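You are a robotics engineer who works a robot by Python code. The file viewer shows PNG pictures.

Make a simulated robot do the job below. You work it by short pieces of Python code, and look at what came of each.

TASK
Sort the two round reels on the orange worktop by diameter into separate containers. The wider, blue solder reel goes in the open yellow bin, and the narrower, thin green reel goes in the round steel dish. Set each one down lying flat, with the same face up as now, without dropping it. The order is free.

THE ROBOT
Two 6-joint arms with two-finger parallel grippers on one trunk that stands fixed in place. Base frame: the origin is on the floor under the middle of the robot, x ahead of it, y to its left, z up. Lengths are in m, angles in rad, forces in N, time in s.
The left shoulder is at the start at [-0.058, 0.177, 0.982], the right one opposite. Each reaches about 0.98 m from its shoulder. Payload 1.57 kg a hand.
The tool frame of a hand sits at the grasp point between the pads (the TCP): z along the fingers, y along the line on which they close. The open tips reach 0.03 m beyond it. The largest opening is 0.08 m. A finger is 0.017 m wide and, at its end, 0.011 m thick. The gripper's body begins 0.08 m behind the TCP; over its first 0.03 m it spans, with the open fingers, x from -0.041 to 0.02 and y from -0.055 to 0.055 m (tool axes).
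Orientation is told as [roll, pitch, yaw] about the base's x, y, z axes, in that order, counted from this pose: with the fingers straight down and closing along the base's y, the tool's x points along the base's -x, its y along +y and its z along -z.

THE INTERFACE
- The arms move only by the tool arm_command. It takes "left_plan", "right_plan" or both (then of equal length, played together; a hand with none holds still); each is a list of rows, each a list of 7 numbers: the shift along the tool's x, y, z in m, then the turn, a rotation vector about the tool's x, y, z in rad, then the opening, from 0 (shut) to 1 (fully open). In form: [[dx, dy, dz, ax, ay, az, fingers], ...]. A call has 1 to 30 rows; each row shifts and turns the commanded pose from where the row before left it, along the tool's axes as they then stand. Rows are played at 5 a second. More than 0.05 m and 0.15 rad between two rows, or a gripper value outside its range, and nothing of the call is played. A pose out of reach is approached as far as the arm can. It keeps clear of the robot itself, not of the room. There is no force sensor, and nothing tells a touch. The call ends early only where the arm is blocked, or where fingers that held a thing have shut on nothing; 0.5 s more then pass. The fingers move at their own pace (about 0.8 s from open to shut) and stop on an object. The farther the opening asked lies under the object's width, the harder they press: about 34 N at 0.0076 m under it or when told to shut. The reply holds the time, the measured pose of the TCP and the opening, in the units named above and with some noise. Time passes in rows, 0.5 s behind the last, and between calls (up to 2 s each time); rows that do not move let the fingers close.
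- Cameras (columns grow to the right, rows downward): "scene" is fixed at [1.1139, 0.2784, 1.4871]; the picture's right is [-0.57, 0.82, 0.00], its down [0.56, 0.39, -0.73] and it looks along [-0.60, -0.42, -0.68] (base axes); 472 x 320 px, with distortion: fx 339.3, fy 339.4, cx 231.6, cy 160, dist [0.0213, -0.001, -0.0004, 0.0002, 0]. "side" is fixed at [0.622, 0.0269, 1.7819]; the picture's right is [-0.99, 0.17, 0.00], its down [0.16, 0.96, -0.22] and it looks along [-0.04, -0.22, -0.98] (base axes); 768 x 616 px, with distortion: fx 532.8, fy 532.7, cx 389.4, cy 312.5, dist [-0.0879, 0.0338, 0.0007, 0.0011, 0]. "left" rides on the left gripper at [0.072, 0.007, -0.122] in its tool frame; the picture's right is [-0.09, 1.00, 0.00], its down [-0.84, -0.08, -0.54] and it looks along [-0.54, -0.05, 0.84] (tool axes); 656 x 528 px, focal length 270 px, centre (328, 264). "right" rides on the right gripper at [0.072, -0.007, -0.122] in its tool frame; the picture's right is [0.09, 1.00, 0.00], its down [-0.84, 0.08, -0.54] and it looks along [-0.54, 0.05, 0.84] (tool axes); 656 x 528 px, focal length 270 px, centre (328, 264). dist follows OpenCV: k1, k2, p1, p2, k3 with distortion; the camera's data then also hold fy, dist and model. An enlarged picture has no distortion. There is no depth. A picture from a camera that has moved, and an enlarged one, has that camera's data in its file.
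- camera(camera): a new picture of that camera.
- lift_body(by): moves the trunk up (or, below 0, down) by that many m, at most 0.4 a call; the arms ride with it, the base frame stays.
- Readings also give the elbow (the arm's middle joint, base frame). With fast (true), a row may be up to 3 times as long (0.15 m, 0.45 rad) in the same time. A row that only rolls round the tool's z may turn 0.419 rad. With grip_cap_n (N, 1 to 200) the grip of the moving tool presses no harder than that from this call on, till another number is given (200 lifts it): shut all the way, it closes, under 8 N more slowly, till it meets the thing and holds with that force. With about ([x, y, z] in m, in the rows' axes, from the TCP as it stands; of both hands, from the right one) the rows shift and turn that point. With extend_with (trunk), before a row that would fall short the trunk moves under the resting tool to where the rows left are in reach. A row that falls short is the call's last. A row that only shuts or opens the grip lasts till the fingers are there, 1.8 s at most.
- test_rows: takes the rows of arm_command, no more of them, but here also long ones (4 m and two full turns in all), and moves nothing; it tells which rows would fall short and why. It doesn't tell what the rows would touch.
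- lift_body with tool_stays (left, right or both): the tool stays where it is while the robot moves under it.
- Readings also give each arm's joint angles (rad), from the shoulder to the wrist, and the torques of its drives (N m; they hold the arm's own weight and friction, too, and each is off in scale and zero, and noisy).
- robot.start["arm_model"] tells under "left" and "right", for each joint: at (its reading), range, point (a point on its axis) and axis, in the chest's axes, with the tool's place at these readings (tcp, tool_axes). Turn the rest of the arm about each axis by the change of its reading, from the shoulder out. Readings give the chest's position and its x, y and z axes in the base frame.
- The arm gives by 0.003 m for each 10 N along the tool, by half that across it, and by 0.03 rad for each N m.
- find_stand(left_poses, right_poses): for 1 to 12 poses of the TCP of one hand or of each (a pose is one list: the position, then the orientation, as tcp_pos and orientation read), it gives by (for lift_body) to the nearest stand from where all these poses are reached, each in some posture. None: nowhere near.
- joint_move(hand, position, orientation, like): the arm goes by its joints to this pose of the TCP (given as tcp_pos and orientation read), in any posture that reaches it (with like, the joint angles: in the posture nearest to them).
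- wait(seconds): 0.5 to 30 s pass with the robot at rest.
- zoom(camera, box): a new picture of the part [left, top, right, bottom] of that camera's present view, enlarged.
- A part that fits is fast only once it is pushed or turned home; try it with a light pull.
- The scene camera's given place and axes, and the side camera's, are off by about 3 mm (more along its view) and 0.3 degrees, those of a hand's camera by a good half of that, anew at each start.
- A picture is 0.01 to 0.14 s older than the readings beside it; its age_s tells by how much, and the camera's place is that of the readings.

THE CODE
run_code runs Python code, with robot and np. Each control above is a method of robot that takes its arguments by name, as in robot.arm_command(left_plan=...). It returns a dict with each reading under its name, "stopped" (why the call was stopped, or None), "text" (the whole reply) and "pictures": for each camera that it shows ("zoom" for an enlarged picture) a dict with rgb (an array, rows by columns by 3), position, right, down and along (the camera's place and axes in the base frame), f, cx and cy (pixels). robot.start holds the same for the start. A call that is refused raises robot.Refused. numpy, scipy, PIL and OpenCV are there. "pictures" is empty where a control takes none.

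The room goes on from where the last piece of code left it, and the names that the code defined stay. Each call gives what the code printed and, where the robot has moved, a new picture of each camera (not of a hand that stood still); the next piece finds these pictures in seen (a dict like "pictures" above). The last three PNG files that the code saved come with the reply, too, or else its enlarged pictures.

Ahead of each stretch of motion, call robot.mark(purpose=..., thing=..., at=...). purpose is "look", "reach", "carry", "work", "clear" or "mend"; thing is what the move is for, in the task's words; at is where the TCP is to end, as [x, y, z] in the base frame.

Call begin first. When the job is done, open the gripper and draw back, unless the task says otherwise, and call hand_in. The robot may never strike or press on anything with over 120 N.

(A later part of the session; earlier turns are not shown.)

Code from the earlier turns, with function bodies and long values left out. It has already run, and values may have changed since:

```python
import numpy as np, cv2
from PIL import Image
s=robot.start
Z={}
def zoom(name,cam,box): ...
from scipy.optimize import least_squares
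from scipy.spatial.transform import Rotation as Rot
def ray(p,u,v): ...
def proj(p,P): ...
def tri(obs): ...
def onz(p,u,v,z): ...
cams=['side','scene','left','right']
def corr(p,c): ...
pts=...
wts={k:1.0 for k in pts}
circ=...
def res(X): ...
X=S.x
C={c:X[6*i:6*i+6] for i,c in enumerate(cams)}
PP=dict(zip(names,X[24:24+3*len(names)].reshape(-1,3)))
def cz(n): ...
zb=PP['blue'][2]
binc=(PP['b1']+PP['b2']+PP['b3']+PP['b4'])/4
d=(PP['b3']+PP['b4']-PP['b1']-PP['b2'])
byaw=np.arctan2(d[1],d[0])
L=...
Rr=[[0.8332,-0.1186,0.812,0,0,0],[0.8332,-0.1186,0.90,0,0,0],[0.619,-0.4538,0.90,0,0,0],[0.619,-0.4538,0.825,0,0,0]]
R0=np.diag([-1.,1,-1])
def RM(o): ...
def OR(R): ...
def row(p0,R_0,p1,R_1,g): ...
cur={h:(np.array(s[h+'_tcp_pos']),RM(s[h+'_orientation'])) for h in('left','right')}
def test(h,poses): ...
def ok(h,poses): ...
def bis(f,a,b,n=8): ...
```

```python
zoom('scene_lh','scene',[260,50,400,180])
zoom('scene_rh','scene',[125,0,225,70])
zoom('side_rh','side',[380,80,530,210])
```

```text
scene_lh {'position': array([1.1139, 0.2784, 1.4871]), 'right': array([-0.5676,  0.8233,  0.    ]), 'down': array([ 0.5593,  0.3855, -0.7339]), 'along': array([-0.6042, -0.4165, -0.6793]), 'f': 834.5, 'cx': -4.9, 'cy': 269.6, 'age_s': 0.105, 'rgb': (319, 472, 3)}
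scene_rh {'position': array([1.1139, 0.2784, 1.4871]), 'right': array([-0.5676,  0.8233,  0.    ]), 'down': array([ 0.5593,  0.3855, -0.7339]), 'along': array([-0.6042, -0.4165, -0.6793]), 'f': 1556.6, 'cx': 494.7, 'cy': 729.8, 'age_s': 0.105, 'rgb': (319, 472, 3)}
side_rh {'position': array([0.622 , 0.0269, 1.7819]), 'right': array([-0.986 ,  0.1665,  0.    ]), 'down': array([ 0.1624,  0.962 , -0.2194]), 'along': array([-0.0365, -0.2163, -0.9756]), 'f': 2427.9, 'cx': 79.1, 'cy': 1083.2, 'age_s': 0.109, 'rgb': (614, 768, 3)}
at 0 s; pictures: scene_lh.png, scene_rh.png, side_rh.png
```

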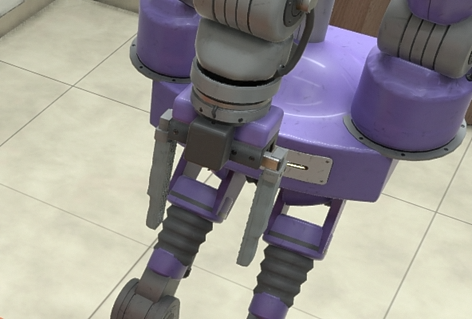

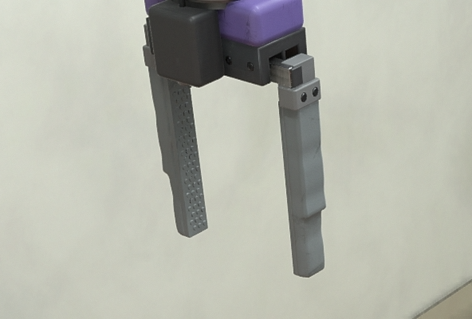

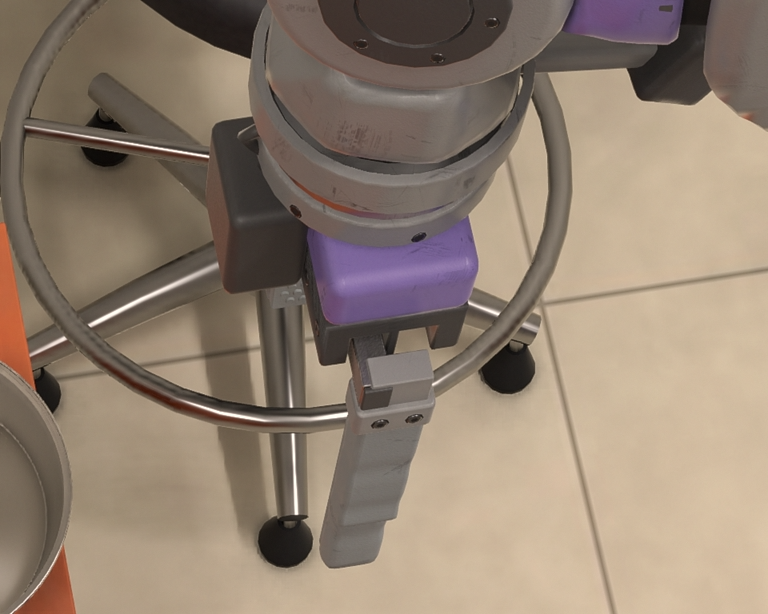

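```python
zoom('left_tipA','left',[200,205,300,285])
zoom('left_tipB','left',[365,195,465,275])
zoom('right_tipA','right',[195,195,295,275])
zoom('right_tipB','right',[360,205,460,285])
def overlay(p,P,img=None,col=(255,0,0)):
    img=p['rgb'].copy() if img is None else img
    uv=proj(p,P)
    cv2.polylines(img,[np.round(uv*16).astype(np.int32)],False,col,1,cv2.LINE_AA,4)
    return img
for h in('left','right'):
    ims=[]
    p0,R=cur[h]
    for n,sg in(('A',-1),('B',1)):
        P=np.array([[0.0085,sg*0.04,-0.06],[0.0085,sg*0.04,0.03],[-0.0085,sg*0.04,0.03],[-0.0085,sg*0.04,-0.06]])@R.T+p0
        ims.append(overlay(Z[h+'_tip'+n],P))
    Image.fromarray(np.hstack(ims)).save(h+'_tips.png')
```

```text
left_tipA {'position': array([0.4496, 0.1076, 1.1286]), 'right': array([ 0.0919,  0.9958, -0.0015]), 'down': array([ 0.8372, -0.0764,  0.5416]), 'along': array([ 0.5391, -0.051 , -0.8407]), 'f': 1768.0, 'cx': 839.7, 'cy': 388.6, 'age_s': 0.109, 'rgb': (528, 656, 3)}
left_tipB {'position': array([0.4496, 0.1076, 1.1286]), 'right': array([ 0.0919,  0.9958, -0.0015]), 'down': array([ 0.8372, -0.0764,  0.5416]), 'along': array([ 0.5391, -0.051 , -0.8407]), 'f': 1768.0, 'cx': -242.7, 'cy': 454.2, 'age_s': 0.109, 'rgb': (528, 656, 3)}
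right_tipA {'position': array([ 0.4113, -0.3409,  1.218 ]), 'right': array([-0.0907,  0.9959, -0.0013]), 'down': array([0.8376, 0.077 , 0.5409]), 'along': array([ 0.5387,  0.048 , -0.8411]), 'f': 1768.0, 'cx': 872.5, 'cy': 454.2, 'age_s': 0.09, 'rgb': (528, 656, 3)}
right_tipB {'position': array([ 0.4113, -0.3409,  1.218 ]), 'right': array([-0.0907,  0.9959, -0.0013]), 'down': array([0.8376, 0.077 , 0.5409]), 'along': array([ 0.5387,  0.048 , -0.8411]), 'f': 1768.0, 'cx': -209.9, 'cy': 388.6, 'age_s': 0.09, 'rgb': (528, 656, 3)}
at 0 s; pictures: right_tipB.png, left_tips.png, right_tips.png
```

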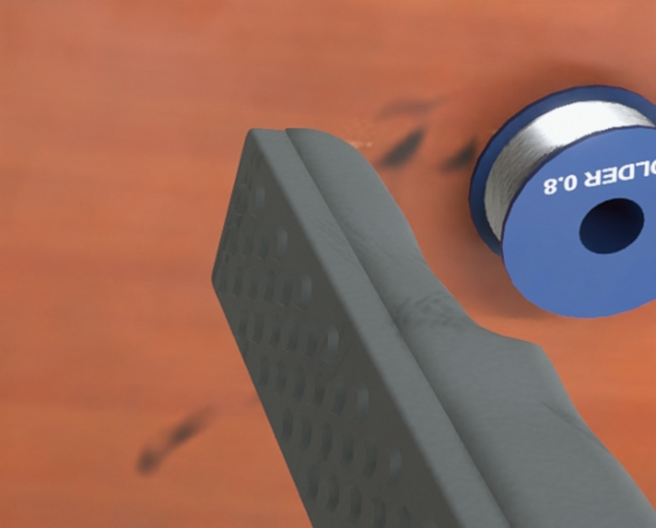

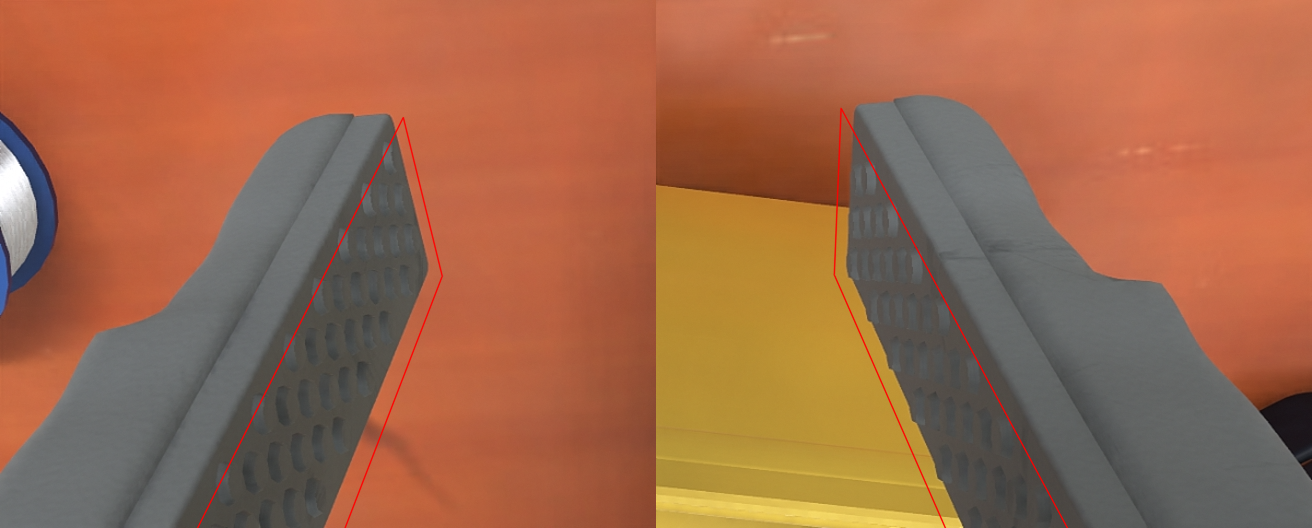

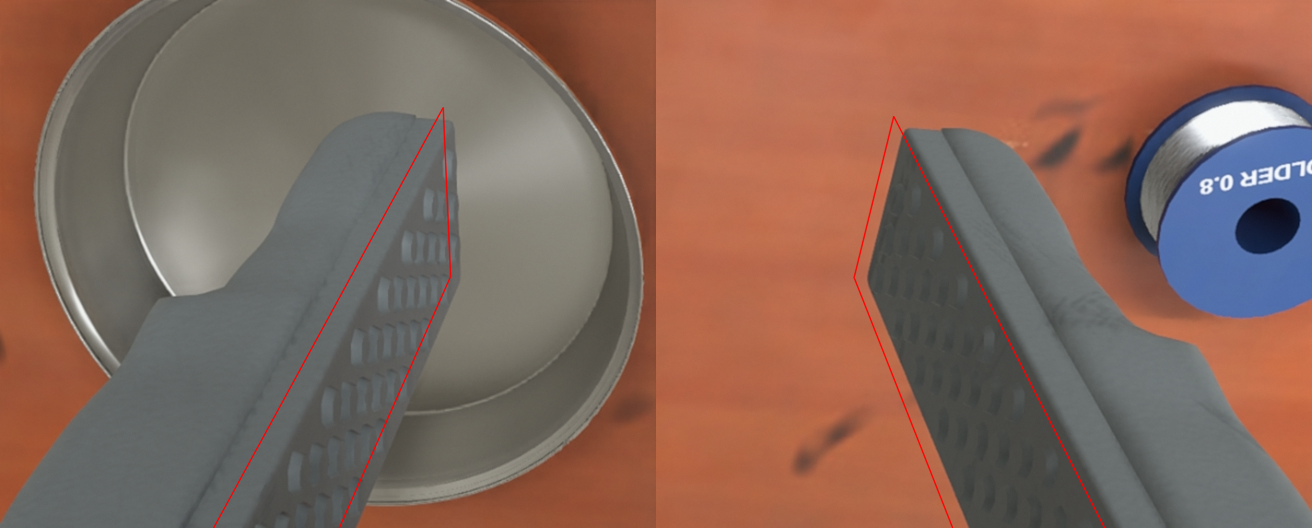

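```python
def show(r):
    print('stopped',r['stopped']);print(r['text'])
robot.mark(purpose='reach',thing='blue solder reel',at=[0.6046,-0.1068,0.812])
r=robot.lift_body(by=0.05,tool_stays='both');show(r)
cur={h:(np.array(r[h+'_tcp_pos']),RM(r[h+'_orientation'])) for h in('left','right')}
last=r
ax=np.array([np.cos(byaw),np.sin(byaw),0])
for off in(0,-0.015,-0.025,-0.035):
    b=binc+ax*off
    print(off,b,test('left',[[0.6046,-0.1068,0.87,0,0,byaw],[0.6046,-0.1068,0.811,0,0,byaw],[0.6046,-0.1068,0.96,0,0,byaw],[b[0],b[1],0.96,0,0,byaw],[b[0],b[1],0.813,0,0,byaw]]))
for th in(0.4,0.45,0.5,0.55,0.6):
    R=RM([0,-th,0.065]);p=np.array([0.8302,-0.1186,0.782])-R@np.array([0.0085,0,0.03])
    q=[float(x) for x in list(p)+[0,-th,0.065]]
    print(th,p,test('right',[q])[:200])
```

```text
stopped None
clock: 1.5
left_tcp_pos: [0.5198, 0.102, 1.0069]
left_orientation: [-0.002, 0.001, 0.0]
left_gripper_width: 0.0799
left_joint angles: [-0.14, 0.387, 0.0, 1.822, -0.012, 1.48, 0.14]
left_joint torques: [0.9, -19.02, 0.71, -11.53, -0.09, -0.19, -0.07]
left_elbow: [0.128, 0.1572, 1.3414]
right_tcp_pos: [0.4807, -0.3339, 1.0975]
right_orientation: [0.0, 0.001, 0.001]
right_gripper_width: 0.0795
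right_joint angles: [0.312, 0.274, 0.0, 1.581, 0.028, 1.485, -0.314]
right_joint torques: [-0.6, -22.6, 0.57, -13.47, 0.3, -0.27, -0.22]
right_elbow: [0.089, -0.2054, 1.3582]
trunk travel left (down, up): [-0.315, 0.012]
chest position: [-0.0611, -0.0001, 1.0397]
chest axes: [[0.9959, 0.0, -0.0905], [0.0, 1.0, 0.0], [0.0905, 0.0, 0.9959]]
0 [0.7212 0.1245 0.9041] left hand would fall short: row 4, 5 (row 4: the arm is stretched; short by 0.035 m and 0.0 rad; another posture of the arm reaches the last pose; with extend_with the robot looks for a place from which the rows are in reach)
-0.015 [0.7065 0.1277 0.9041] every row is in reach
-0.025 [0.6967 0.1298 0.9041] every row is in reach
-0.035 [0.6869 0.1319 0.9041] every row is in reach
0.4 [ 0.8264 -0.1189  0.8129] right hand would fall short: row 1 (row 1: joint 2 at its end (1 is at the shoulder); short by 0.024 m and 0.017 rad; no clear posture reaches the last pose from here; it does with the tool turned by 
0.45 [ 0.8248 -0.119   0.8127] right hand would fall short: row 1 (row 1: joint 2 at its end (1 is at the shoulder); short by 0.005 m and 0.0 rad; no clear posture reaches the last pose from here; it does with the tool turned by [0
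0.5 [ 0.8233 -0.119   0.8124] every row is in reach
0.55 [ 0.8218 -0.1191  0.812 ] every row is in reach
0.6 [ 0.8203 -0.1192  0.8116] every row is in reach
at 2 s; pictures: scene, side
```

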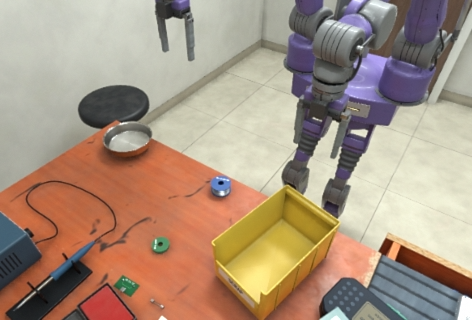

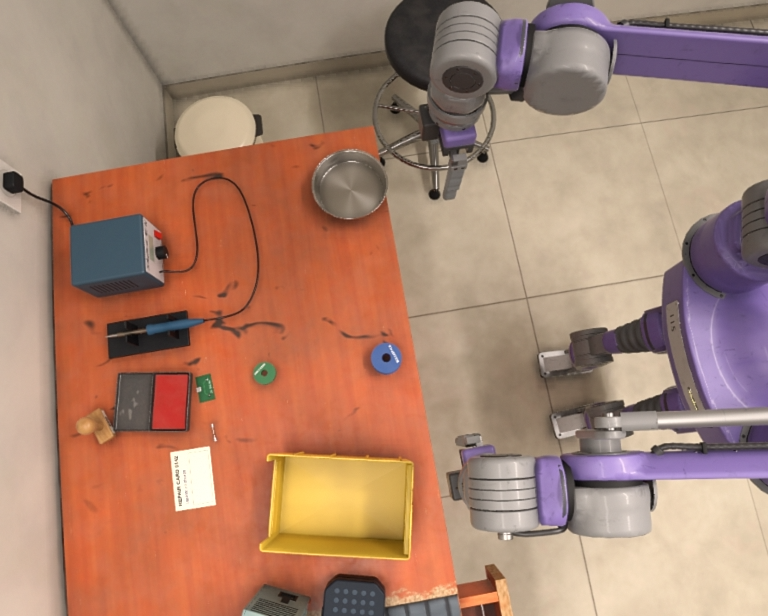

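```python
from scipy.spatial.transform import Slerp
from math import comb
def bez(ctrl,n=200):
    c=np.array(ctrl,float);k=len(c)-1;t=np.linspace(0,1,n)[:,None]
    return sum(comb(k,i)*t**i*(1-t)**(k-i)*c[i] for i in range(k+1))
def rounded(wp,rad):
    wp=[np.array(w,float) for w in wp];out=[wp[0][None]]
    rads=rad if hasattr(rad,'__len__') else [rad]*(len(wp)-2)
    for i in range(1,len(wp)-1):
        a,b,c=wp[i-1],wp[i],wp[i+1];rd=rads[i-1]
        ra,rc=(rd if hasattr(rd,'__len__') else (rd,rd))
        out.append(bez([b+(a-b)/np.linalg.norm(a-b)*ra,b,b+(c-b)/np.linalg.norm(c-b)*rc],40))
    out.append(wp[-1][None]);return np.vstack(out)
def prof(n,a=2,d=3):
    v=np.ones(n)
    for i in range(n): v[i]=min(1,(i+0.6)/(a+0.6),(n-i-0.5)/(d+0.5))
    return np.cumsum(v)/v.sum()
def plan(h,path,R1,n,g0,g1=None,a=2,d=3,rspan=(0,1),gspan=(0,1)):
    p,R=cur[h];g1=g0 if g1 is None else g1
    sl=np.r_[0,np.cumsum(np.linalg.norm(np.diff(path,axis=0),axis=1))]
    S_=Slerp([0,1],Rot.from_matrix([R,R1]));rows=[];poses=[]
    for u in prof(n,a,d):
        q=np.array([np.interp(u*sl[-1],sl,path[:,k]) for k in range(3)])
        w=np.clip((u-rspan[0])/(rspan[1]-rspan[0]),0,1);Rq=S_(w).as_matrix()
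        wg=np.clip((u-gspan[0])/(gspan[1]-gspan[0]),0,1)
        rows.append(row(p,R,q,Rq,g0+(g1-g0)*wg));p,R=q,Rq;poses.append((q,Rq))
    A=np.array(rows);print('max step',np.linalg.norm(A[:,:3],axis=1).max().round(4),np.linalg.norm(A[:,3:6],axis=1).max().round(3))
    return rows,poses
def run(h,rows,poses,**kw):
    global last
    t=robot.test_rows(**{h+'_plan':rows})['text']
    if 'every row' not in t: print(t);return None
    r=robot.arm_command(**{h+'_plan':rows},**kw);last=r
    cur[h]=poses[-1];print('stopped',r['stopped'])
    print('\n'.join(l for l in r['text'].split('\n') if not l.startswith('left' if h=='right' else 'right')))
    print('err',np.array(r[h+'_tcp_pos'])-cur[h][0],np.array(r[h+'_orientation'])-OR(cur[h][1]))
    return r
p0=cur['left'][0];hov=np.array([0.6046,-0.1068,0.865])
path=bez([p0,[0.55,0.0,1.0],[0.6046,-0.1068,0.97],hov])
rows,poses=plan('left',path,RM([0,0,byaw]),11,1.0,rspan=(0,0.9))
print(np.array([p for p,_ in poses]))
robot.mark(purpose='reach',thing='blue solder reel',at=[0.6046,-0.1068,0.811])
r=run('left',rows,poses)
```

```text
max step 0.0363 0.029
[[ 0.5222  0.094   1.0063]
 [ 0.529   0.0728  1.0043]
 [ 0.541   0.0389  0.9992]
 [ 0.5539  0.0059  0.9914]
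 [ 0.5671 -0.0259  0.98  ]
 [ 0.5802 -0.0555  0.9636]
 [ 0.592  -0.0809  0.9407]
 [ 0.6006 -0.0988  0.9105]
 [ 0.6038 -0.1053  0.8857]
 [ 0.6046 -0.1067  0.8702]
 [ 0.6046 -0.1068  0.865 ]]
stopped None
clock: 4.1
left_tcp_pos: [0.6053, -0.106, 0.8625]
left_orientation: [0.008, 0.001, -0.211]
left_gripper_width: 0.0799
left_joint angles: [-0.428, 0.979, 0.0, 1.848, -0.045, 1.489, 0.218]
left_joint torques: [-0.59, -26.95, 0.9, -11.73, 0.07, -0.14, -0.11]
left_elbow: [0.2465, 0.0584, 1.2038]
left joints allow a turn about the tool's z of: [3.142, -2.793]
trunk travel left (down, up): [-0.315, 0.012]
chest position: [-0.0592, 0.0, 1.0382]
chest axes: [[0.9958, 0.0, -0.0912], [0.0, 1.0, 0.0], [0.0912, 0.0, 0.9958]]
err [ 0.0007  0.0008 -0.0025] [0.008 0.001 0.   ]
at 4 s; pictures: scene, left, side
```

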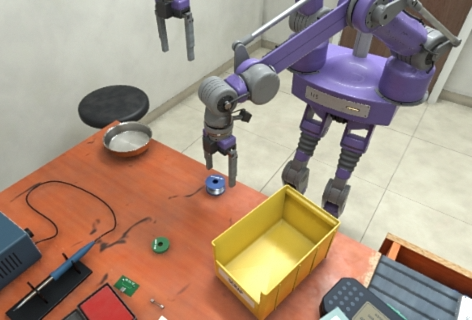

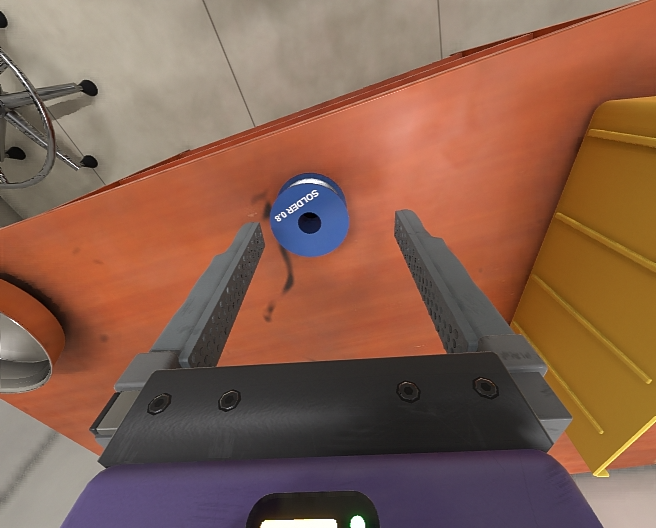

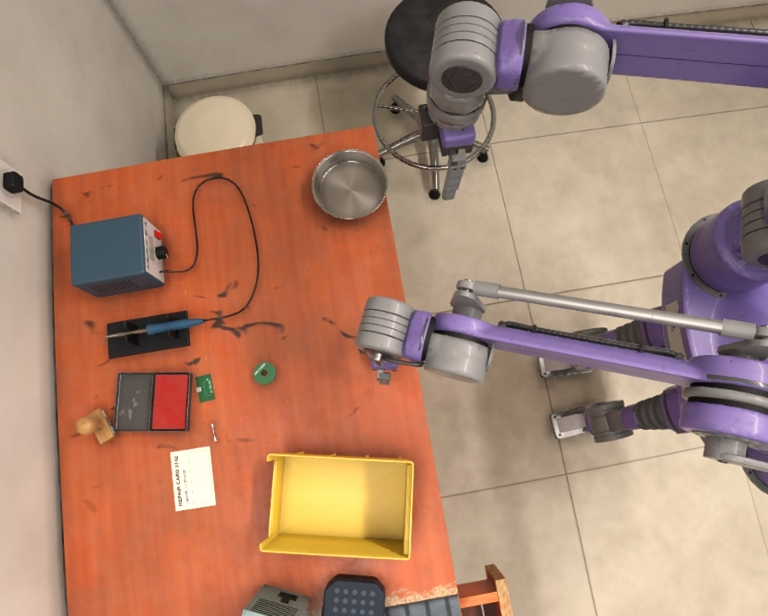

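```python
H1=dict(last)
zoom('left_h1','left',[240,155,380,275])
zoom('scene_h1','scene',[190,145,260,200])
zoom('scene_cam','scene',[200,95,270,145])
print(robot.camera(camera='left')['text'])
```

```text
left_h1 {'position': array([ 0.5365, -0.0866,  0.9859]), 'right': array([0.2983, 0.9544, 0.0085]), 'down': array([ 0.801 , -0.2552,  0.5416]), 'along': array([ 0.5191, -0.1547, -0.8407]), 'f': 1185.9, 'cx': 407.2, 'cy': 479.6, 'age_s': 0.082, 'rgb': (528, 656, 3)}
scene_h1 {'position': array([1.1139, 0.2784, 1.4871]), 'right': array([-0.5676,  0.8233,  0.    ]), 'down': array([ 0.5593,  0.3855, -0.7339]), 'along': array([-0.6042, -0.4165, -0.6793]), 'f': 1967.3, 'cx': 274.2, 'cy': 86.9, 'age_s': 0.112, 'rgb': (319, 472, 3)}
scene_cam {'position': array([1.1139, 0.2784, 1.4871]), 'right': array([-0.5676,  0.8233,  0.    ]), 'down': array([ 0.5593,  0.3855, -0.7339]), 'along': array([-0.6042, -0.4165, -0.6793]), 'f': 2167.6, 'cx': 214.3, 'cy': 414.7, 'age_s': 0.112, 'rgb': (319, 472, 3)}
taken
at 5 s; pictures: left_h1.png, scene_h1.png, scene_cam.png
```

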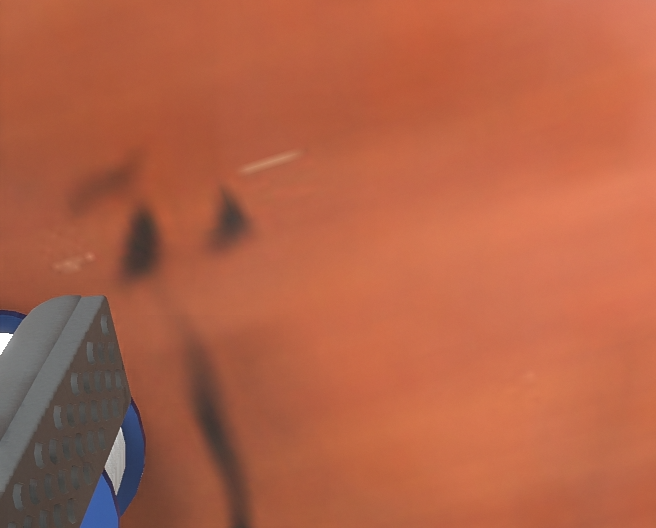

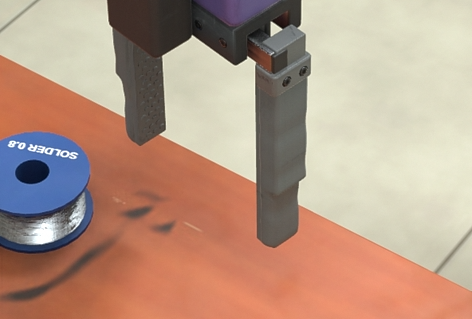

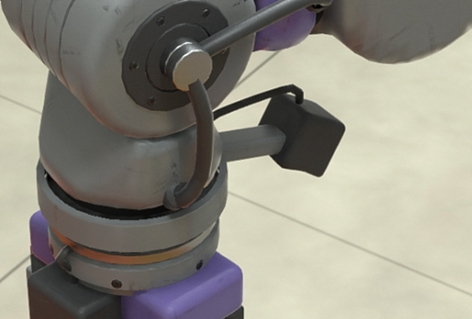

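```python
for c in('scene','side','left'):
    r=robot.camera(camera=c);Z[c+'_n1']=r['pictures'][c];Image.fromarray(r['pictures'][c]['rgb']).save(c+'_n1.png');print(r['text'],r.keys())
```

```text
taken dict_keys(['stopped', 'text', 'taken', 'pictures'])
taken dict_keys(['stopped', 'text', 'taken', 'pictures'])
taken dict_keys(['stopped', 'text', 'taken', 'pictures'])
at 5 s; pictures: scene_n1.png, side_n1.png, left_n1.png
```

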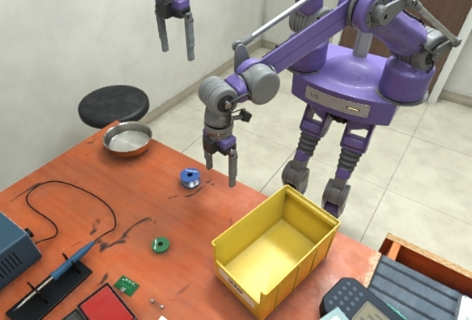

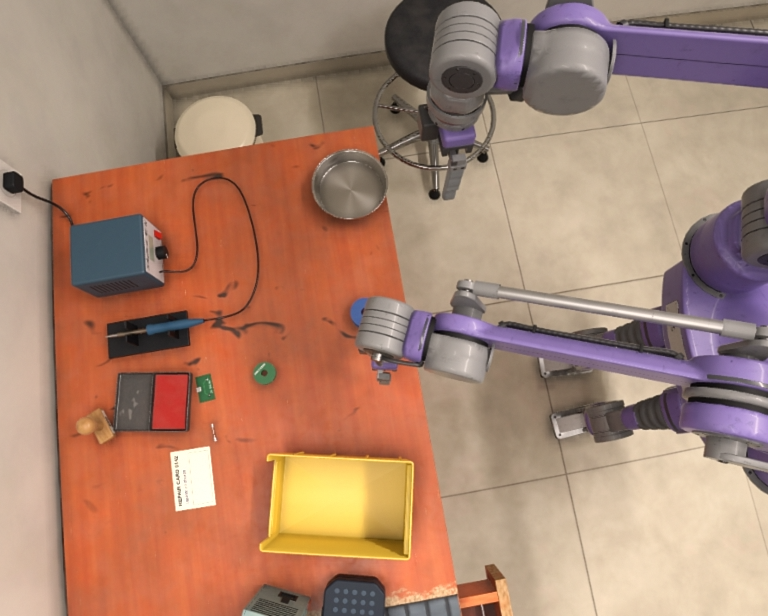

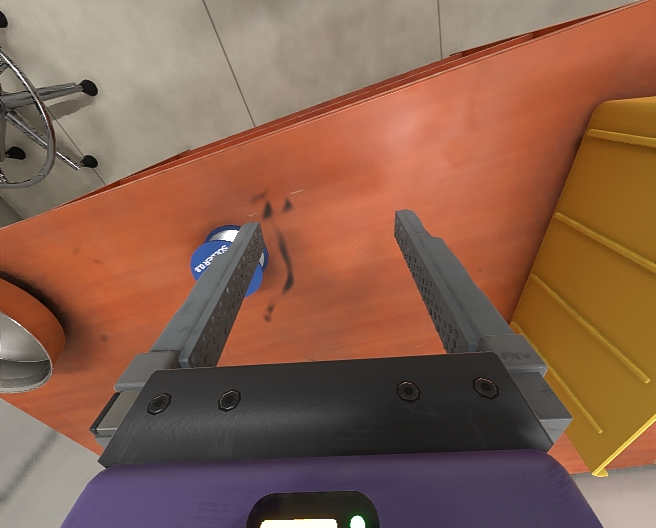

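```python
a=zoom('scene_b2a','scene',[160,154,220,202])
r=robot.wait(seconds=0.5);show(r);H1=dict(r)
b=zoom('scene_b2','scene',[160,154,220,202])
def bluec(p):
    im=p['rgb'].astype(int);m=(im[...,2]>im[...,0]+40);ys,xs=np.nonzero(m);return xs.mean(),ys.mean(),m.sum()
print(bluec(a),bluec(b))
zoom('left_b2','left',[175,180,325,305])
zoom('side_b2','side',[325,280,405,350])
```

```text
scene_b2a {'position': array([1.1139, 0.2784, 1.4871]), 'right': array([-0.5676,  0.8233,  0.    ]), 'down': array([ 0.5593,  0.3855, -0.7339]), 'along': array([-0.6042, -0.4165, -0.6793]), 'f': 2255.0, 'cx': 512.2, 'cy': 39.5, 'age_s': 0.112, 'rgb': (319, 472, 3)}
stopped None
clock: 5.1
left_tcp_pos: [0.6053, -0.1058, 0.863]
left_orientation: [0.008, 0.001, -0.211]
left_gripper_width: 0.0799
left_joint angles: [-0.428, 0.979, 0.0, 1.848, -0.045, 1.489, 0.218]
left_joint torques: [-0.9, -27.07, 0.43, -11.32, 0.09, -0.1, 0.01]
left_elbow: [0.2452, 0.061, 1.2027]
right_tcp_pos: [0.4848, -0.3339, 1.0966]
right_orientation: [0.0, 0.001, 0.001]
right_gripper_width: 0.0795
right_joint angles: [0.312, 0.274, 0.0, 1.581, 0.028, 1.484, -0.314]
right_joint torques: [-0.13, -23.5, 0.23, -13.29, 0.2, -0.24, -0.26]
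right_elbow: [0.089, -0.2054, 1.3582]
trunk travel left (down, up): [-0.315, 0.012]
chest position: [-0.0592, 0.0, 1.0382]
chest axes: [[0.9958, 0.0, -0.0912], [0.0, 1.0, 0.0], [0.0912, 0.0, 0.9958]]
scene_b2 {'position': array([1.1139, 0.2784, 1.4871]), 'right': array([-0.5676,  0.8233,  0.    ]), 'down': array([ 0.5593,  0.3855, -0.7339]), 'along': array([-0.6042, -0.4165, -0.6793]), 'f': 2255.0, 'cx': 512.2, 'cy': 39.5, 'age_s': 0.087, 'rgb': (319, 472, 3)}
(np.float64(236.4100150225338), np.float64(146.36955433149726), np.int64(9985)) (np.float64(227.25303867403315), np.float64(143.8722250125565), np.int64(9955))
left_b2 {'position': array([ 0.5365, -0.0866,  0.986 ]), 'right': array([0.2983, 0.9544, 0.0085]), 'down': array([ 0.801 , -0.2552,  0.5416]), 'along': array([ 0.5191, -0.1547, -0.8407]), 'f': 1138.4, 'cx': 657.5, 'cy': 354.8, 'age_s': 0.091, 'rgb': (528, 656, 3)}
side_b2 {'position': array([0.622 , 0.0269, 1.7819]), 'right': array([-0.986 ,  0.1665,  0.    ]), 'down': array([ 0.1624,  0.962 , -0.2194]), 'along': array([-0.0365, -0.2163, -0.9756]), 'f': 4669.5, 'cx': 598.3, 'cy': 285.0, 'age_s': 0.091, 'rgb': (614, 768, 3)}
at 5 s; pictures: scene, side, scene_b2.png, left_b2.png, side_b2.png
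```

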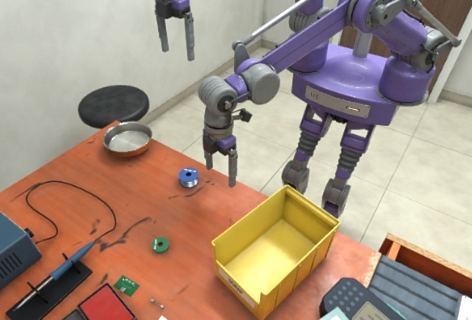

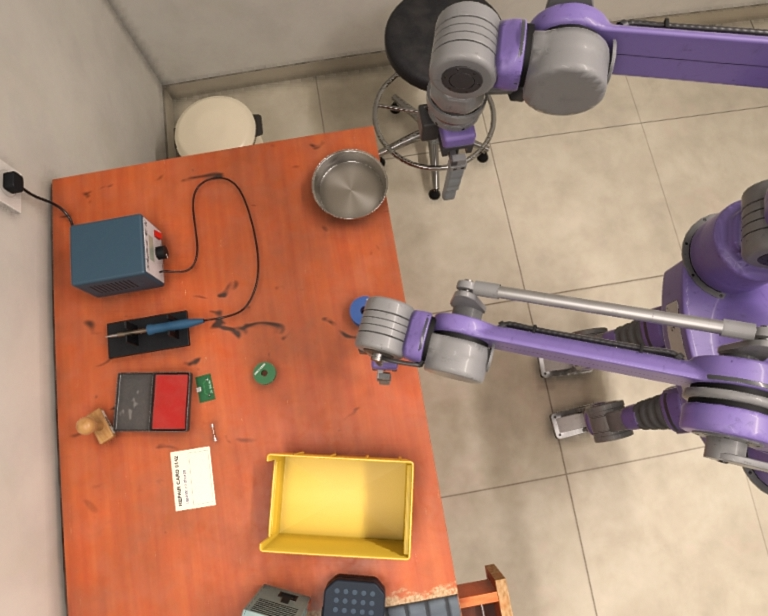

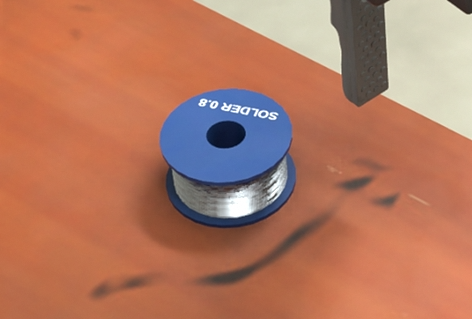

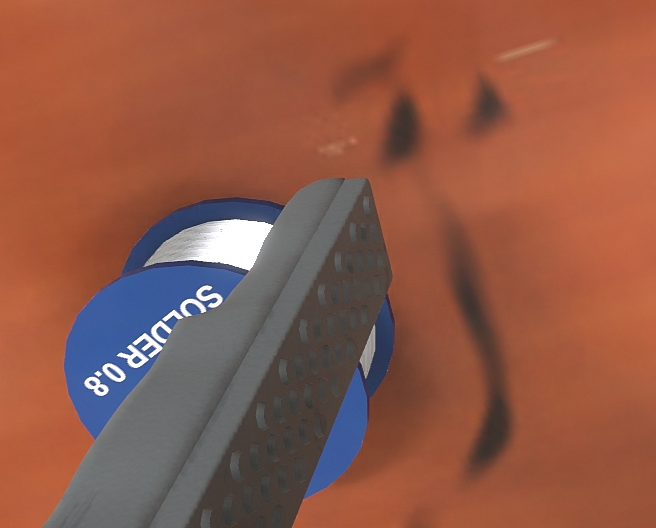

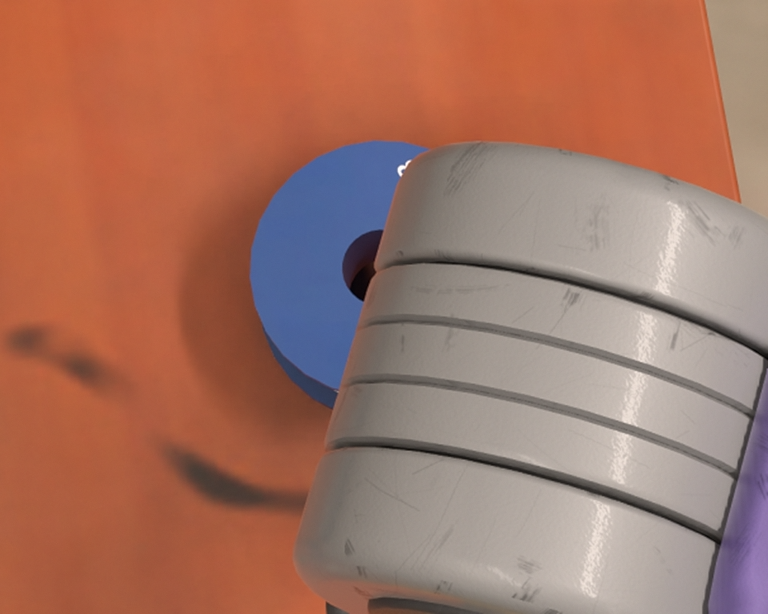

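```python
r=robot.wait(seconds=0.5);H1b=dict(r);print(r['left_tcp_pos'],r['left_orientation'],r['clock'])
b3=zoom('scene_b3','scene',[160,154,220,202]);print(bluec(b),bluec(b3))
nb=onz(cz('scene_b2'),226,134.5,zb);print(nb,onz(cz('side_b2'),382,269,zb))
for th in(0,0.05,0.1,0.15,0.2):
    bb=binc+ax*-0.025
    print(th,test('left',[[nb[0],nb[1],0.855,0,-th,byaw],[nb[0],nb[1],0.809,0,-th,byaw],[nb[0]-0.01,nb[1]+0.04,0.93,0,-th,byaw],[bb[0],bb[1],0.96,0,-th,byaw],[bb[0],bb[1],0.813,0,-th,byaw]]))
```

```text
[0.6058, -0.1079, 0.8639] [0.008, 0.001, -0.211] 5.6
scene_b3 {'position': array([1.1139, 0.2784, 1.4871]), 'right': array([-0.5676,  0.8233,  0.    ]), 'down': array([ 0.5593,  0.3855, -0.7339]), 'along': array([-0.6042, -0.4165, -0.6793]), 'f': 2255.0, 'cx': 512.2, 'cy': 39.5, 'age_s': 0.095, 'rgb': (319, 472, 3)}
(np.float64(227.25303867403315), np.float64(143.8722250125565), np.int64(9955)) (np.float64(227.26071644194002), np.float64(143.82461259810827), np.int64(9938))
[ 0.63   -0.2004  0.8089] [ 0.6299 -0.2004  0.8089]
0 every row is in reach
0.05 every row is in reach
0.1 every row is in reach
0.15 every row is in reach
0.2 every row is in reach
at 6 s; pictures: scene, side, scene_b3.png
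```

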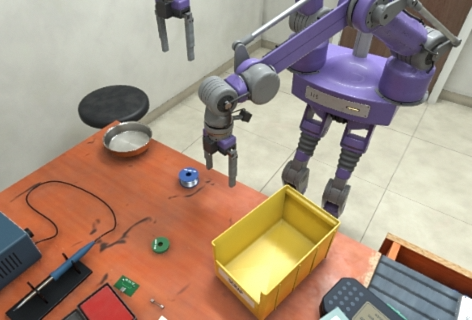

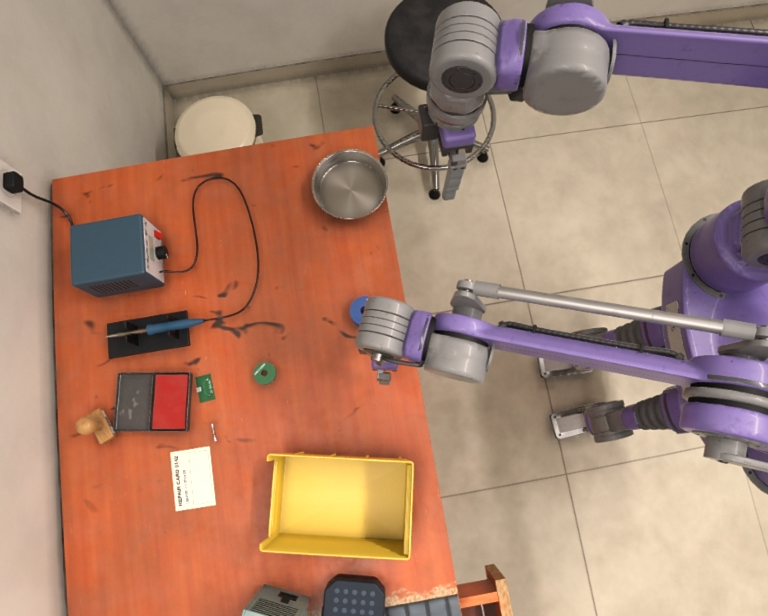

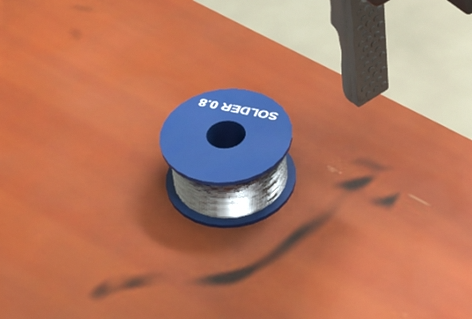

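```python
def Rc(p): return np.stack([p['right'],p['down'],p['along']],1)
CT={}
for h in('left','right'):
    A=np.array(s['chest axes']).T
    pt=np.array(s['chest position'])+A@np.array(s['arm_model'][h]['tcp']);Rt=RM(s[h+'_orientation'])
    p=s['pictures'][h];CT[h]=(Rt.T@(p['position']-pt),Rt.T@Rc(p));print(h,pt,CT[h][0])
def toolpose(h,p):
    Rt=Rot.from_matrix(Rc(p)@CT[h][1].T).as_matrix();return p['position']-Rt@CT[h][0],Rt
def corr(p,c):
    A=Rc(p);B=A@Rot.from_rotvec(c[3:]).as_matrix()
    q={k:v for k,v in p.items()};q['position']=p['position']+A@c[:3]
    q['right'],q['down'],q['along']=B.T
    return q
print(toolpose('left',Z['left_b2'])[0])
pts['t1']+=[('left_b2',404,130),('scene_b2',356,183)]
pts['t2']+=[('left_b2',337,147),('scene_b2',333,169)]
pts['t8']=[('left_b2',488,106),('scene_b2',386,201)];wts['t8']=0.4
pts['t9']=[('left_b2',526,50),('scene_b2',418,199)];wts['t9']=0.4
pts['r1']=[('left_n1',590,131),('right_bin',286,48),('side_bin',611,119)];wts['r1']=0.5
pts['r2']=[('left_n1',557,214),('right_bin',216,131),('side_bin',491,113)];wts['r2']=0.5
pts['r3']=[('left_n1',534,276),('right_bin',152,205),('side_bin',371,107)];wts['r3']=0.5
tips=[]
def addtip(n,h,ref,x,y,u,v,sig):
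    pt,Rt=toolpose(h,Z[ref]);tips.append((n,pt+Rt@np.array([x,y,0.03]),u,v,sig))
for n,h,sg,a_,b_ in(('left_tipA','left',-1,(392,113),(429,269)),('left_tipB','left',1,(199,102),(190,272)),('right_tipA','right',-1,(453,118),(461,283)),('right_tipB','right',1,(250,126),(210,283))):
    w=0.03995 if h=='left' else 0.03975
    addtip(n,h,n,0.0085,sg*w,*a_,4);addtip(n,h,n,-0.0085,sg*w,*b_,4)
addtip('scene_h1','left','left_h1',-0.0085,-0.04,139,147,1.5);addtip('scene_h1','left','left_h1',0.0085,-0.04,166,131,1.5)
circ['b2']=[('left_b2',[(65,360),(94,437),(80,308),(122,275),(180,264),(367,425),(304,498),(346,468)]),('side_b2',[(250,270),(382,141),(288,178),(290,362)]),('scene_b2',[(160,136),(292,133),(226,88)])]
names=list(pts)
def res(X):
    C={c:X[6*i:6*i+6] for i,c in enumerate(cams)}
    Q={}
    def cq(n):
        if n not in Q:Q[n]=corr(Z[n],C[n.split('_')[0]])
        return Q[n]
    r=[]
    for c in cams:
        sp,sr=(0.003,0.0045) if c in('side','scene') else (0.0015,0.0028)
        r+=list(C[c][:3]/sp/[1,1,2])+list(C[c][3:]/sr)
    P=X[24:24+3*len(names)].reshape(-1,3)
    bx,by,Rb,dx,dy,zr,Rr,zf,Rf,zt=X[-10:]
    for k,p in zip(names,P):
        for n,u,v in pts[k]: r+=list((proj(cq(n),p)[0]-[u,v])*wts[k])
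        if k[0]=='t':r.append((p[2]-zt)/0.0002)
        if k=='dishc':r+=list((p-[dx,dy,zf])/0.0005)
    for n,Pw,u,v,sg in tips:r+=list((proj(cq(n),Pw)[0]-[u,v])/sg)
    for k,(x,y,z,R) in (('rim',(dx,dy,zr,Rr)),('dfl',(dx,dy,zf,Rf)),('b2',(bx,by,P[0][2],Rb))):
        for n,uv in circ[k]:
            for u,v in uv:
                p=onz(cq(n),u,v,z);r.append((np.hypot(p[0]-x,p[1]-y)-R)/(0.0003 if k=='b2' else 0.0006))
    return np.array(r)
def solve():
    global X,C,PP,names
    names=list(pts)
    X0=np.concatenate([np.zeros(24)]+[tri(pts[k])[0] for k in names]+[[0.63,-0.2,0.028,0.62,-0.455,0.82,0.077,0.79,0.066,0.78]])
    S=least_squares(res,X0,loss='soft_l1',x_scale=0.003)
    X=S.x;C={c:X[6*i:6*i+6] for i,c in enumerate(cams)}
    sd=np.sqrt(np.diag(np.linalg.inv(S.jac.T@S.jac)))
    print(C);PP=dict(zip(names,X[24:24+3*len(names)].reshape(-1,3)))
    for i,k in enumerate(names):
        if k[0]!='t':print(k,PP[k],sd[24+3*i:27+3*i])
    print(X[-10:],sd[-10:]);rr=res(X);print('rms',rr.std(),np.abs(rr).max())
solve()
for n,Pw,u,v,sg in tips:print(n,proj(cz(n),Pw)[0]-[u,v])
# camera housing
pt,Rt=toolpose('left',Z['left_h1'])
q=cz('scene_cam');print('cam centre px',proj(q,Z['left_h1']['position']))
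for u,v in[(319,177),(346,126),(306,110),(280,163)]:
    o,d=ray(q,u,v);o=Rt.T@(o-pt);d=Rt.T@d
    print([o+d*(yy-o[1])/d[1] for yy in(0.02,0.025)])
```

```text
left [0.5219 0.1011 1.007 ] [ 0.0724  0.0063 -0.1216]
right [ 0.4834 -0.3337  1.0982] [ 0.0722 -0.0071 -0.1197]
[ 0.6062 -0.1069  0.8644]
{'side': array([-0.0009, -0.0003,  0.0109, -0.0004,  0.0006, -0.0014]), 'scene': array([-0.0006,  0.0002,  0.0023, -0.0029,  0.0013, -0.0071]), 'left': array([ 0.0004, -0.0004,  0.003 , -0.0028, -0.0006, -0.0027]), 'right': array([-0.0019, -0.0003,  0.0006, -0.0021,  0.007 ,  0.002 ])}
blue [ 0.6053 -0.1068  0.8078] [0.0004 0.0004 0.0007]
green [ 0.8333 -0.1181  0.7881] [0.0007 0.0005 0.0009]
dishc [ 0.6199 -0.4528  0.7922] [0.0007 0.0008 0.0012]
b1 [0.5942 0.0777 0.9038] [0.0005 0.0004 0.0008]
b2 [0.6243 0.2183 0.9049] [0.0008 0.0008 0.0018]
b3 [0.8176 0.0295 0.9018] [0.0008 0.0006 0.0016]
b4 [0.8483 0.1709 0.9033] [0.001  0.0008 0.0012]
f3 [0.815  0.037  0.7843] [0.0017 0.0015 0.0029]
f4 [0.8406 0.167  0.7871] [0.0018 0.0013 0.0029]
r1 [0.6103 0.0715 0.7894] [0.0009 0.001  0.0017]
r2 [0.6668 0.0592 0.7897] [0.001  0.001  0.0019]
r3 [0.7236 0.047  0.7901] [0.0011 0.001  0.0019]
[ 0.6305 -0.2002  0.0278  0.62   -0.4528  0.8211  0.0746  0.7922  0.0629
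  0.78  ] [0.0004 0.0004 0.0001 0.0006 0.0007 0.0009 0.0002 0.0011 0.0002 0.0008]
rms 0.6181601923868365 2.9820516536689183
left_tipA [ 3.2026 -2.4467]
left_tipA [6.1382 4.0059]
left_tipB [-1.9963 -0.068 ]
left_tipB [-1.1039  0.4144]
right_tipA [ 1.8411 -2.1692]
right_tipA [0.2984 1.9777]
right_tipB [-3.0663 -2.4739]
right_tipB [-3.6912  1.4525]
scene_h1 [ 0.51  -0.896]
scene_h1 [ 0.8791 -1.9942]
cam centre px [[285.0914 160.9547]]
[array([ 0.0774,  0.02  , -0.1187]), array([ 0.0721,  0.025 , -0.1241])]
[array([ 0.0912,  0.02  , -0.1359]), array([ 0.0858,  0.025 , -0.1411])]
[array([ 0.0689,  0.02  , -0.1538]), array([ 0.0637,  0.025 , -0.1588])]
[array([ 0.0558,  0.02  , -0.1361]), array([ 0.0508,  0.025 , -0.1412])]
at 6 s; pictures: none, as the robot has not moved
```

```python
cur['left']=(toolpose('left',Z['left_b2'])[0],cur['left'][1])
B=np.array([0.6305,-0.2002])
p0=cur['left'][0]
path=bez([p0,[B[0],B[1],0.866],[B[0],B[1],0.847]])
rows,poses=plan('left',path,RM([0,0,byaw]),6,1.0,a=1,d=2)
robot.mark(purpose='reach',thing='blue solder reel',at=[B[0],B[1],0.811])
r=run('left',rows,poses)
zoom('left_h2','left',[250,170,410,300]);print(toolpose('left',Z['left_h2'])[0])
def circle(x,y,z,R):
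    t=np.linspace(0,2*np.pi,60);return np.stack([x+R*np.cos(t),y+R*np.sin(t),z+0*t],1)
im=overlay(cz('left_h2'),circle(*B,0.8078,0.0278));im=overlay(cz('left_h2'),circle(*B,0.78,0.0278),im,(0,255,0))
Image.fromarray(im).save('left_h2.png')
```

```text
max step 0.0245 0.0
stopped None
clock: 7.4
left_tcp_pos: [0.6291, -0.1996, 0.8473]
left_orientation: [0.003, -0.005, -0.213]
left_gripper_width: 0.0799
left_joint angles: [-0.524, 1.389, 0.0, 1.482, -0.051, 1.489, 0.314]
left_joint torques: [-1.44, -30.52, 0.49, -11.82, 0.13, -0.15, -0.06]
left_elbow: [0.2654, 0.0073, 1.071]
left joints allow a turn about the tool's z of: [3.316, -2.618]
trunk travel left (down, up): [-0.315, 0.012]
chest position: [-0.0591, -0.0001, 1.0382]
chest axes: [[0.9958, 0.0, -0.0912], [0.0, 1.0, 0.0001], [0.0912, -0.0001, 0.9958]]
err [-0.0014  0.0006  0.0003] [ 0.003 -0.005 -0.002]
left_h2 {'position': array([ 0.5604, -0.1767,  0.9683]), 'right': array([0.2992, 0.9542, 0.0048]), 'down': array([ 0.7991, -0.2534,  0.5451]), 'along': array([ 0.5213, -0.1593, -0.8383]), 'f': 1094.6, 'cx': 319.9, 'cy': 381.8, 'age_s': 0.081, 'rgb': (528, 656, 3)}
[ 0.6304 -0.1977  0.847 ]
at 7 s; pictures: scene, left, side, left_h2.png
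```

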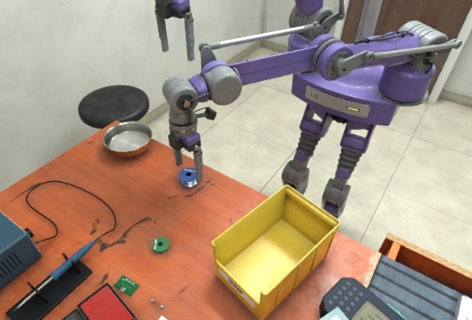

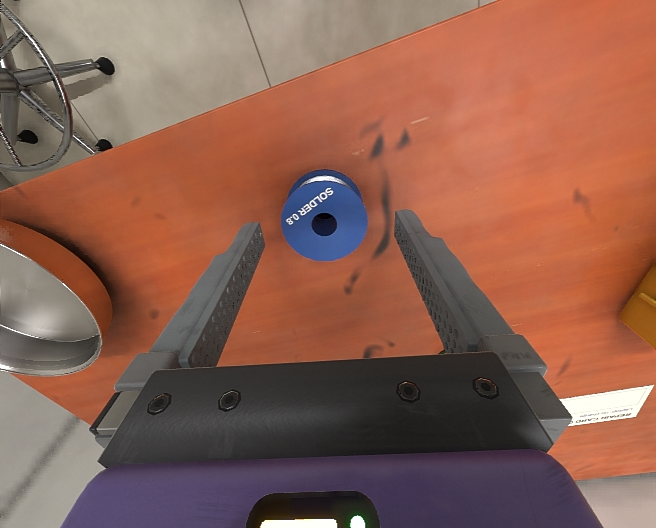

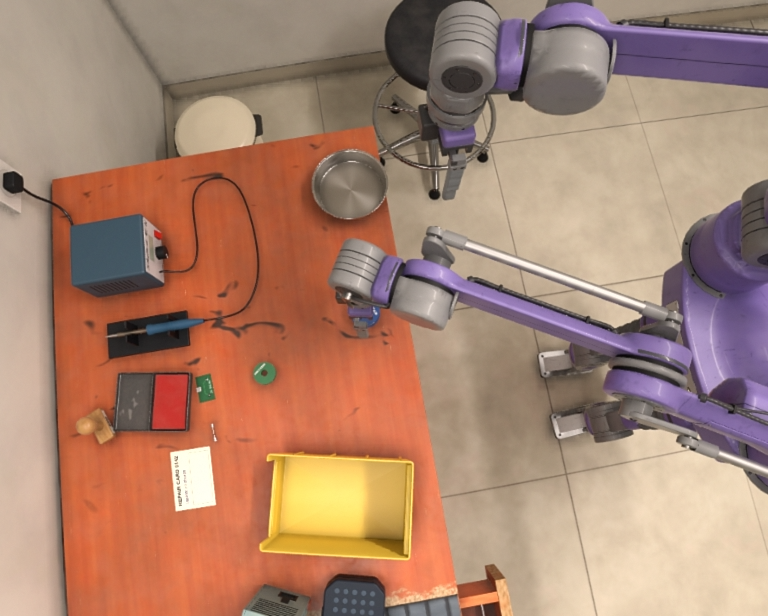

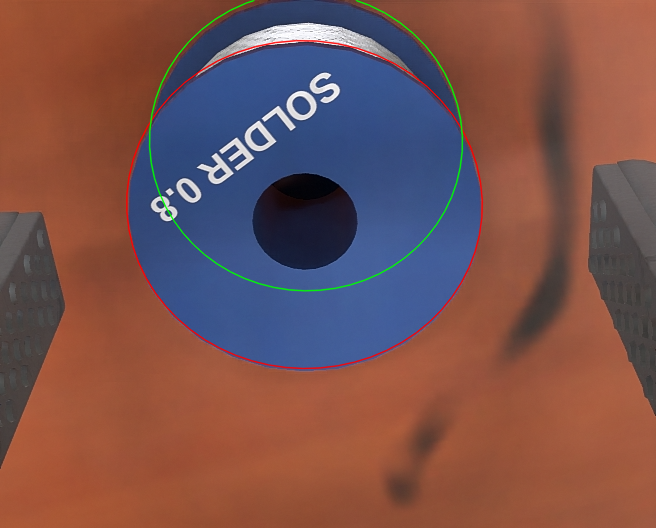

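```python
cur['left']=(np.array([0.6304,-0.1982,0.847]),cur['left'][1])
pc=robot.camera(camera='left')['pictures']['left'];print(toolpose('left',pc)[0])
im=pc['rgb'][140:300,260:400].astype(int);m=im[...,2]>im[...,0]+40
im0=seen['left']['rgb'][140:300,260:400].astype(int);m0=im0[...,2]>im0[...,0]+40
dd=np.mean(np.nonzero(m),1)-np.mean(np.nonzero(m0),1);print(dd)
if np.abs(dd).max()<3:
    path=np.array([cur['left'][0],[B[0],B[1],0.811]])
    rows,poses=plan('left',path,RM([0,0,byaw]),4,1.0,0.9,a=1,d=2,gspan=(0.6,1))
    rows+=[[0,0,0,0,0,0,0.0]]
    r=run('left',rows,poses,grip_cap_n=20)
    zoom('left_g','left',[230,190,430,350]);print(toolpose('left',Z['left_g'])[0])
    zoom('scene_g','scene',[160,154,220,202])
```

```text
[ 0.6304 -0.1977  0.847 ]
[0.0434 0.0298]
max step 0.0166 0.0
stopped None
clock: 10.5
left_tcp_pos: [0.6309, -0.2005, 0.8097]
left_orientation: [0.003, -0.005, -0.213]
left_gripper_width: 0.0555
left_joint angles: [-0.522, 1.475, 0.0, 1.503, -0.051, 1.489, 0.312]
left_joint torques: [-1.66, -30.1, 0.24, -12.64, 0.03, 0.07, -0.02]
left_elbow: [0.2692, 0.0041, 1.0424]
left joints allow a turn about the tool's z of: [3.316, -2.618]
trunk travel left (down, up): [-0.315, 0.013]
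chest position: [-0.0592, 0.0, 1.0382]
chest axes: [[0.9958, 0.0, -0.0912], [0.0, 1.0, 0.0], [0.0912, 0.0, 0.9958]]
err [ 0.0004 -0.0003 -0.0013] [ 0.003 -0.005 -0.002]
left_g {'position': array([ 0.56  , -0.179 ,  0.9326]), 'right': array([0.2988, 0.9543, 0.0033]), 'down': array([ 0.7993, -0.2522,  0.5454]), 'along': array([ 0.5214, -0.1602, -0.8381]), 'f': 884.0, 'cx': 321.4, 'cy': 244.3, 'age_s': 0.089, 'rgb': (528, 656, 3)}
[ 0.63   -0.2001  0.8113]
scene_g {'position': array([1.1139, 0.2784, 1.4871]), 'right': array([-0.5676,  0.8233,  0.    ]), 'down': array([ 0.5593,  0.3855, -0.7339]), 'along': array([-0.6042, -0.4165, -0.6793]), 'f': 2255.0, 'cx': 512.2, 'cy': 39.5, 'age_s': 0.085, 'rgb': (319, 472, 3)}
at 11 s; pictures: scene, left, side, left_g.png, scene_g.png
```

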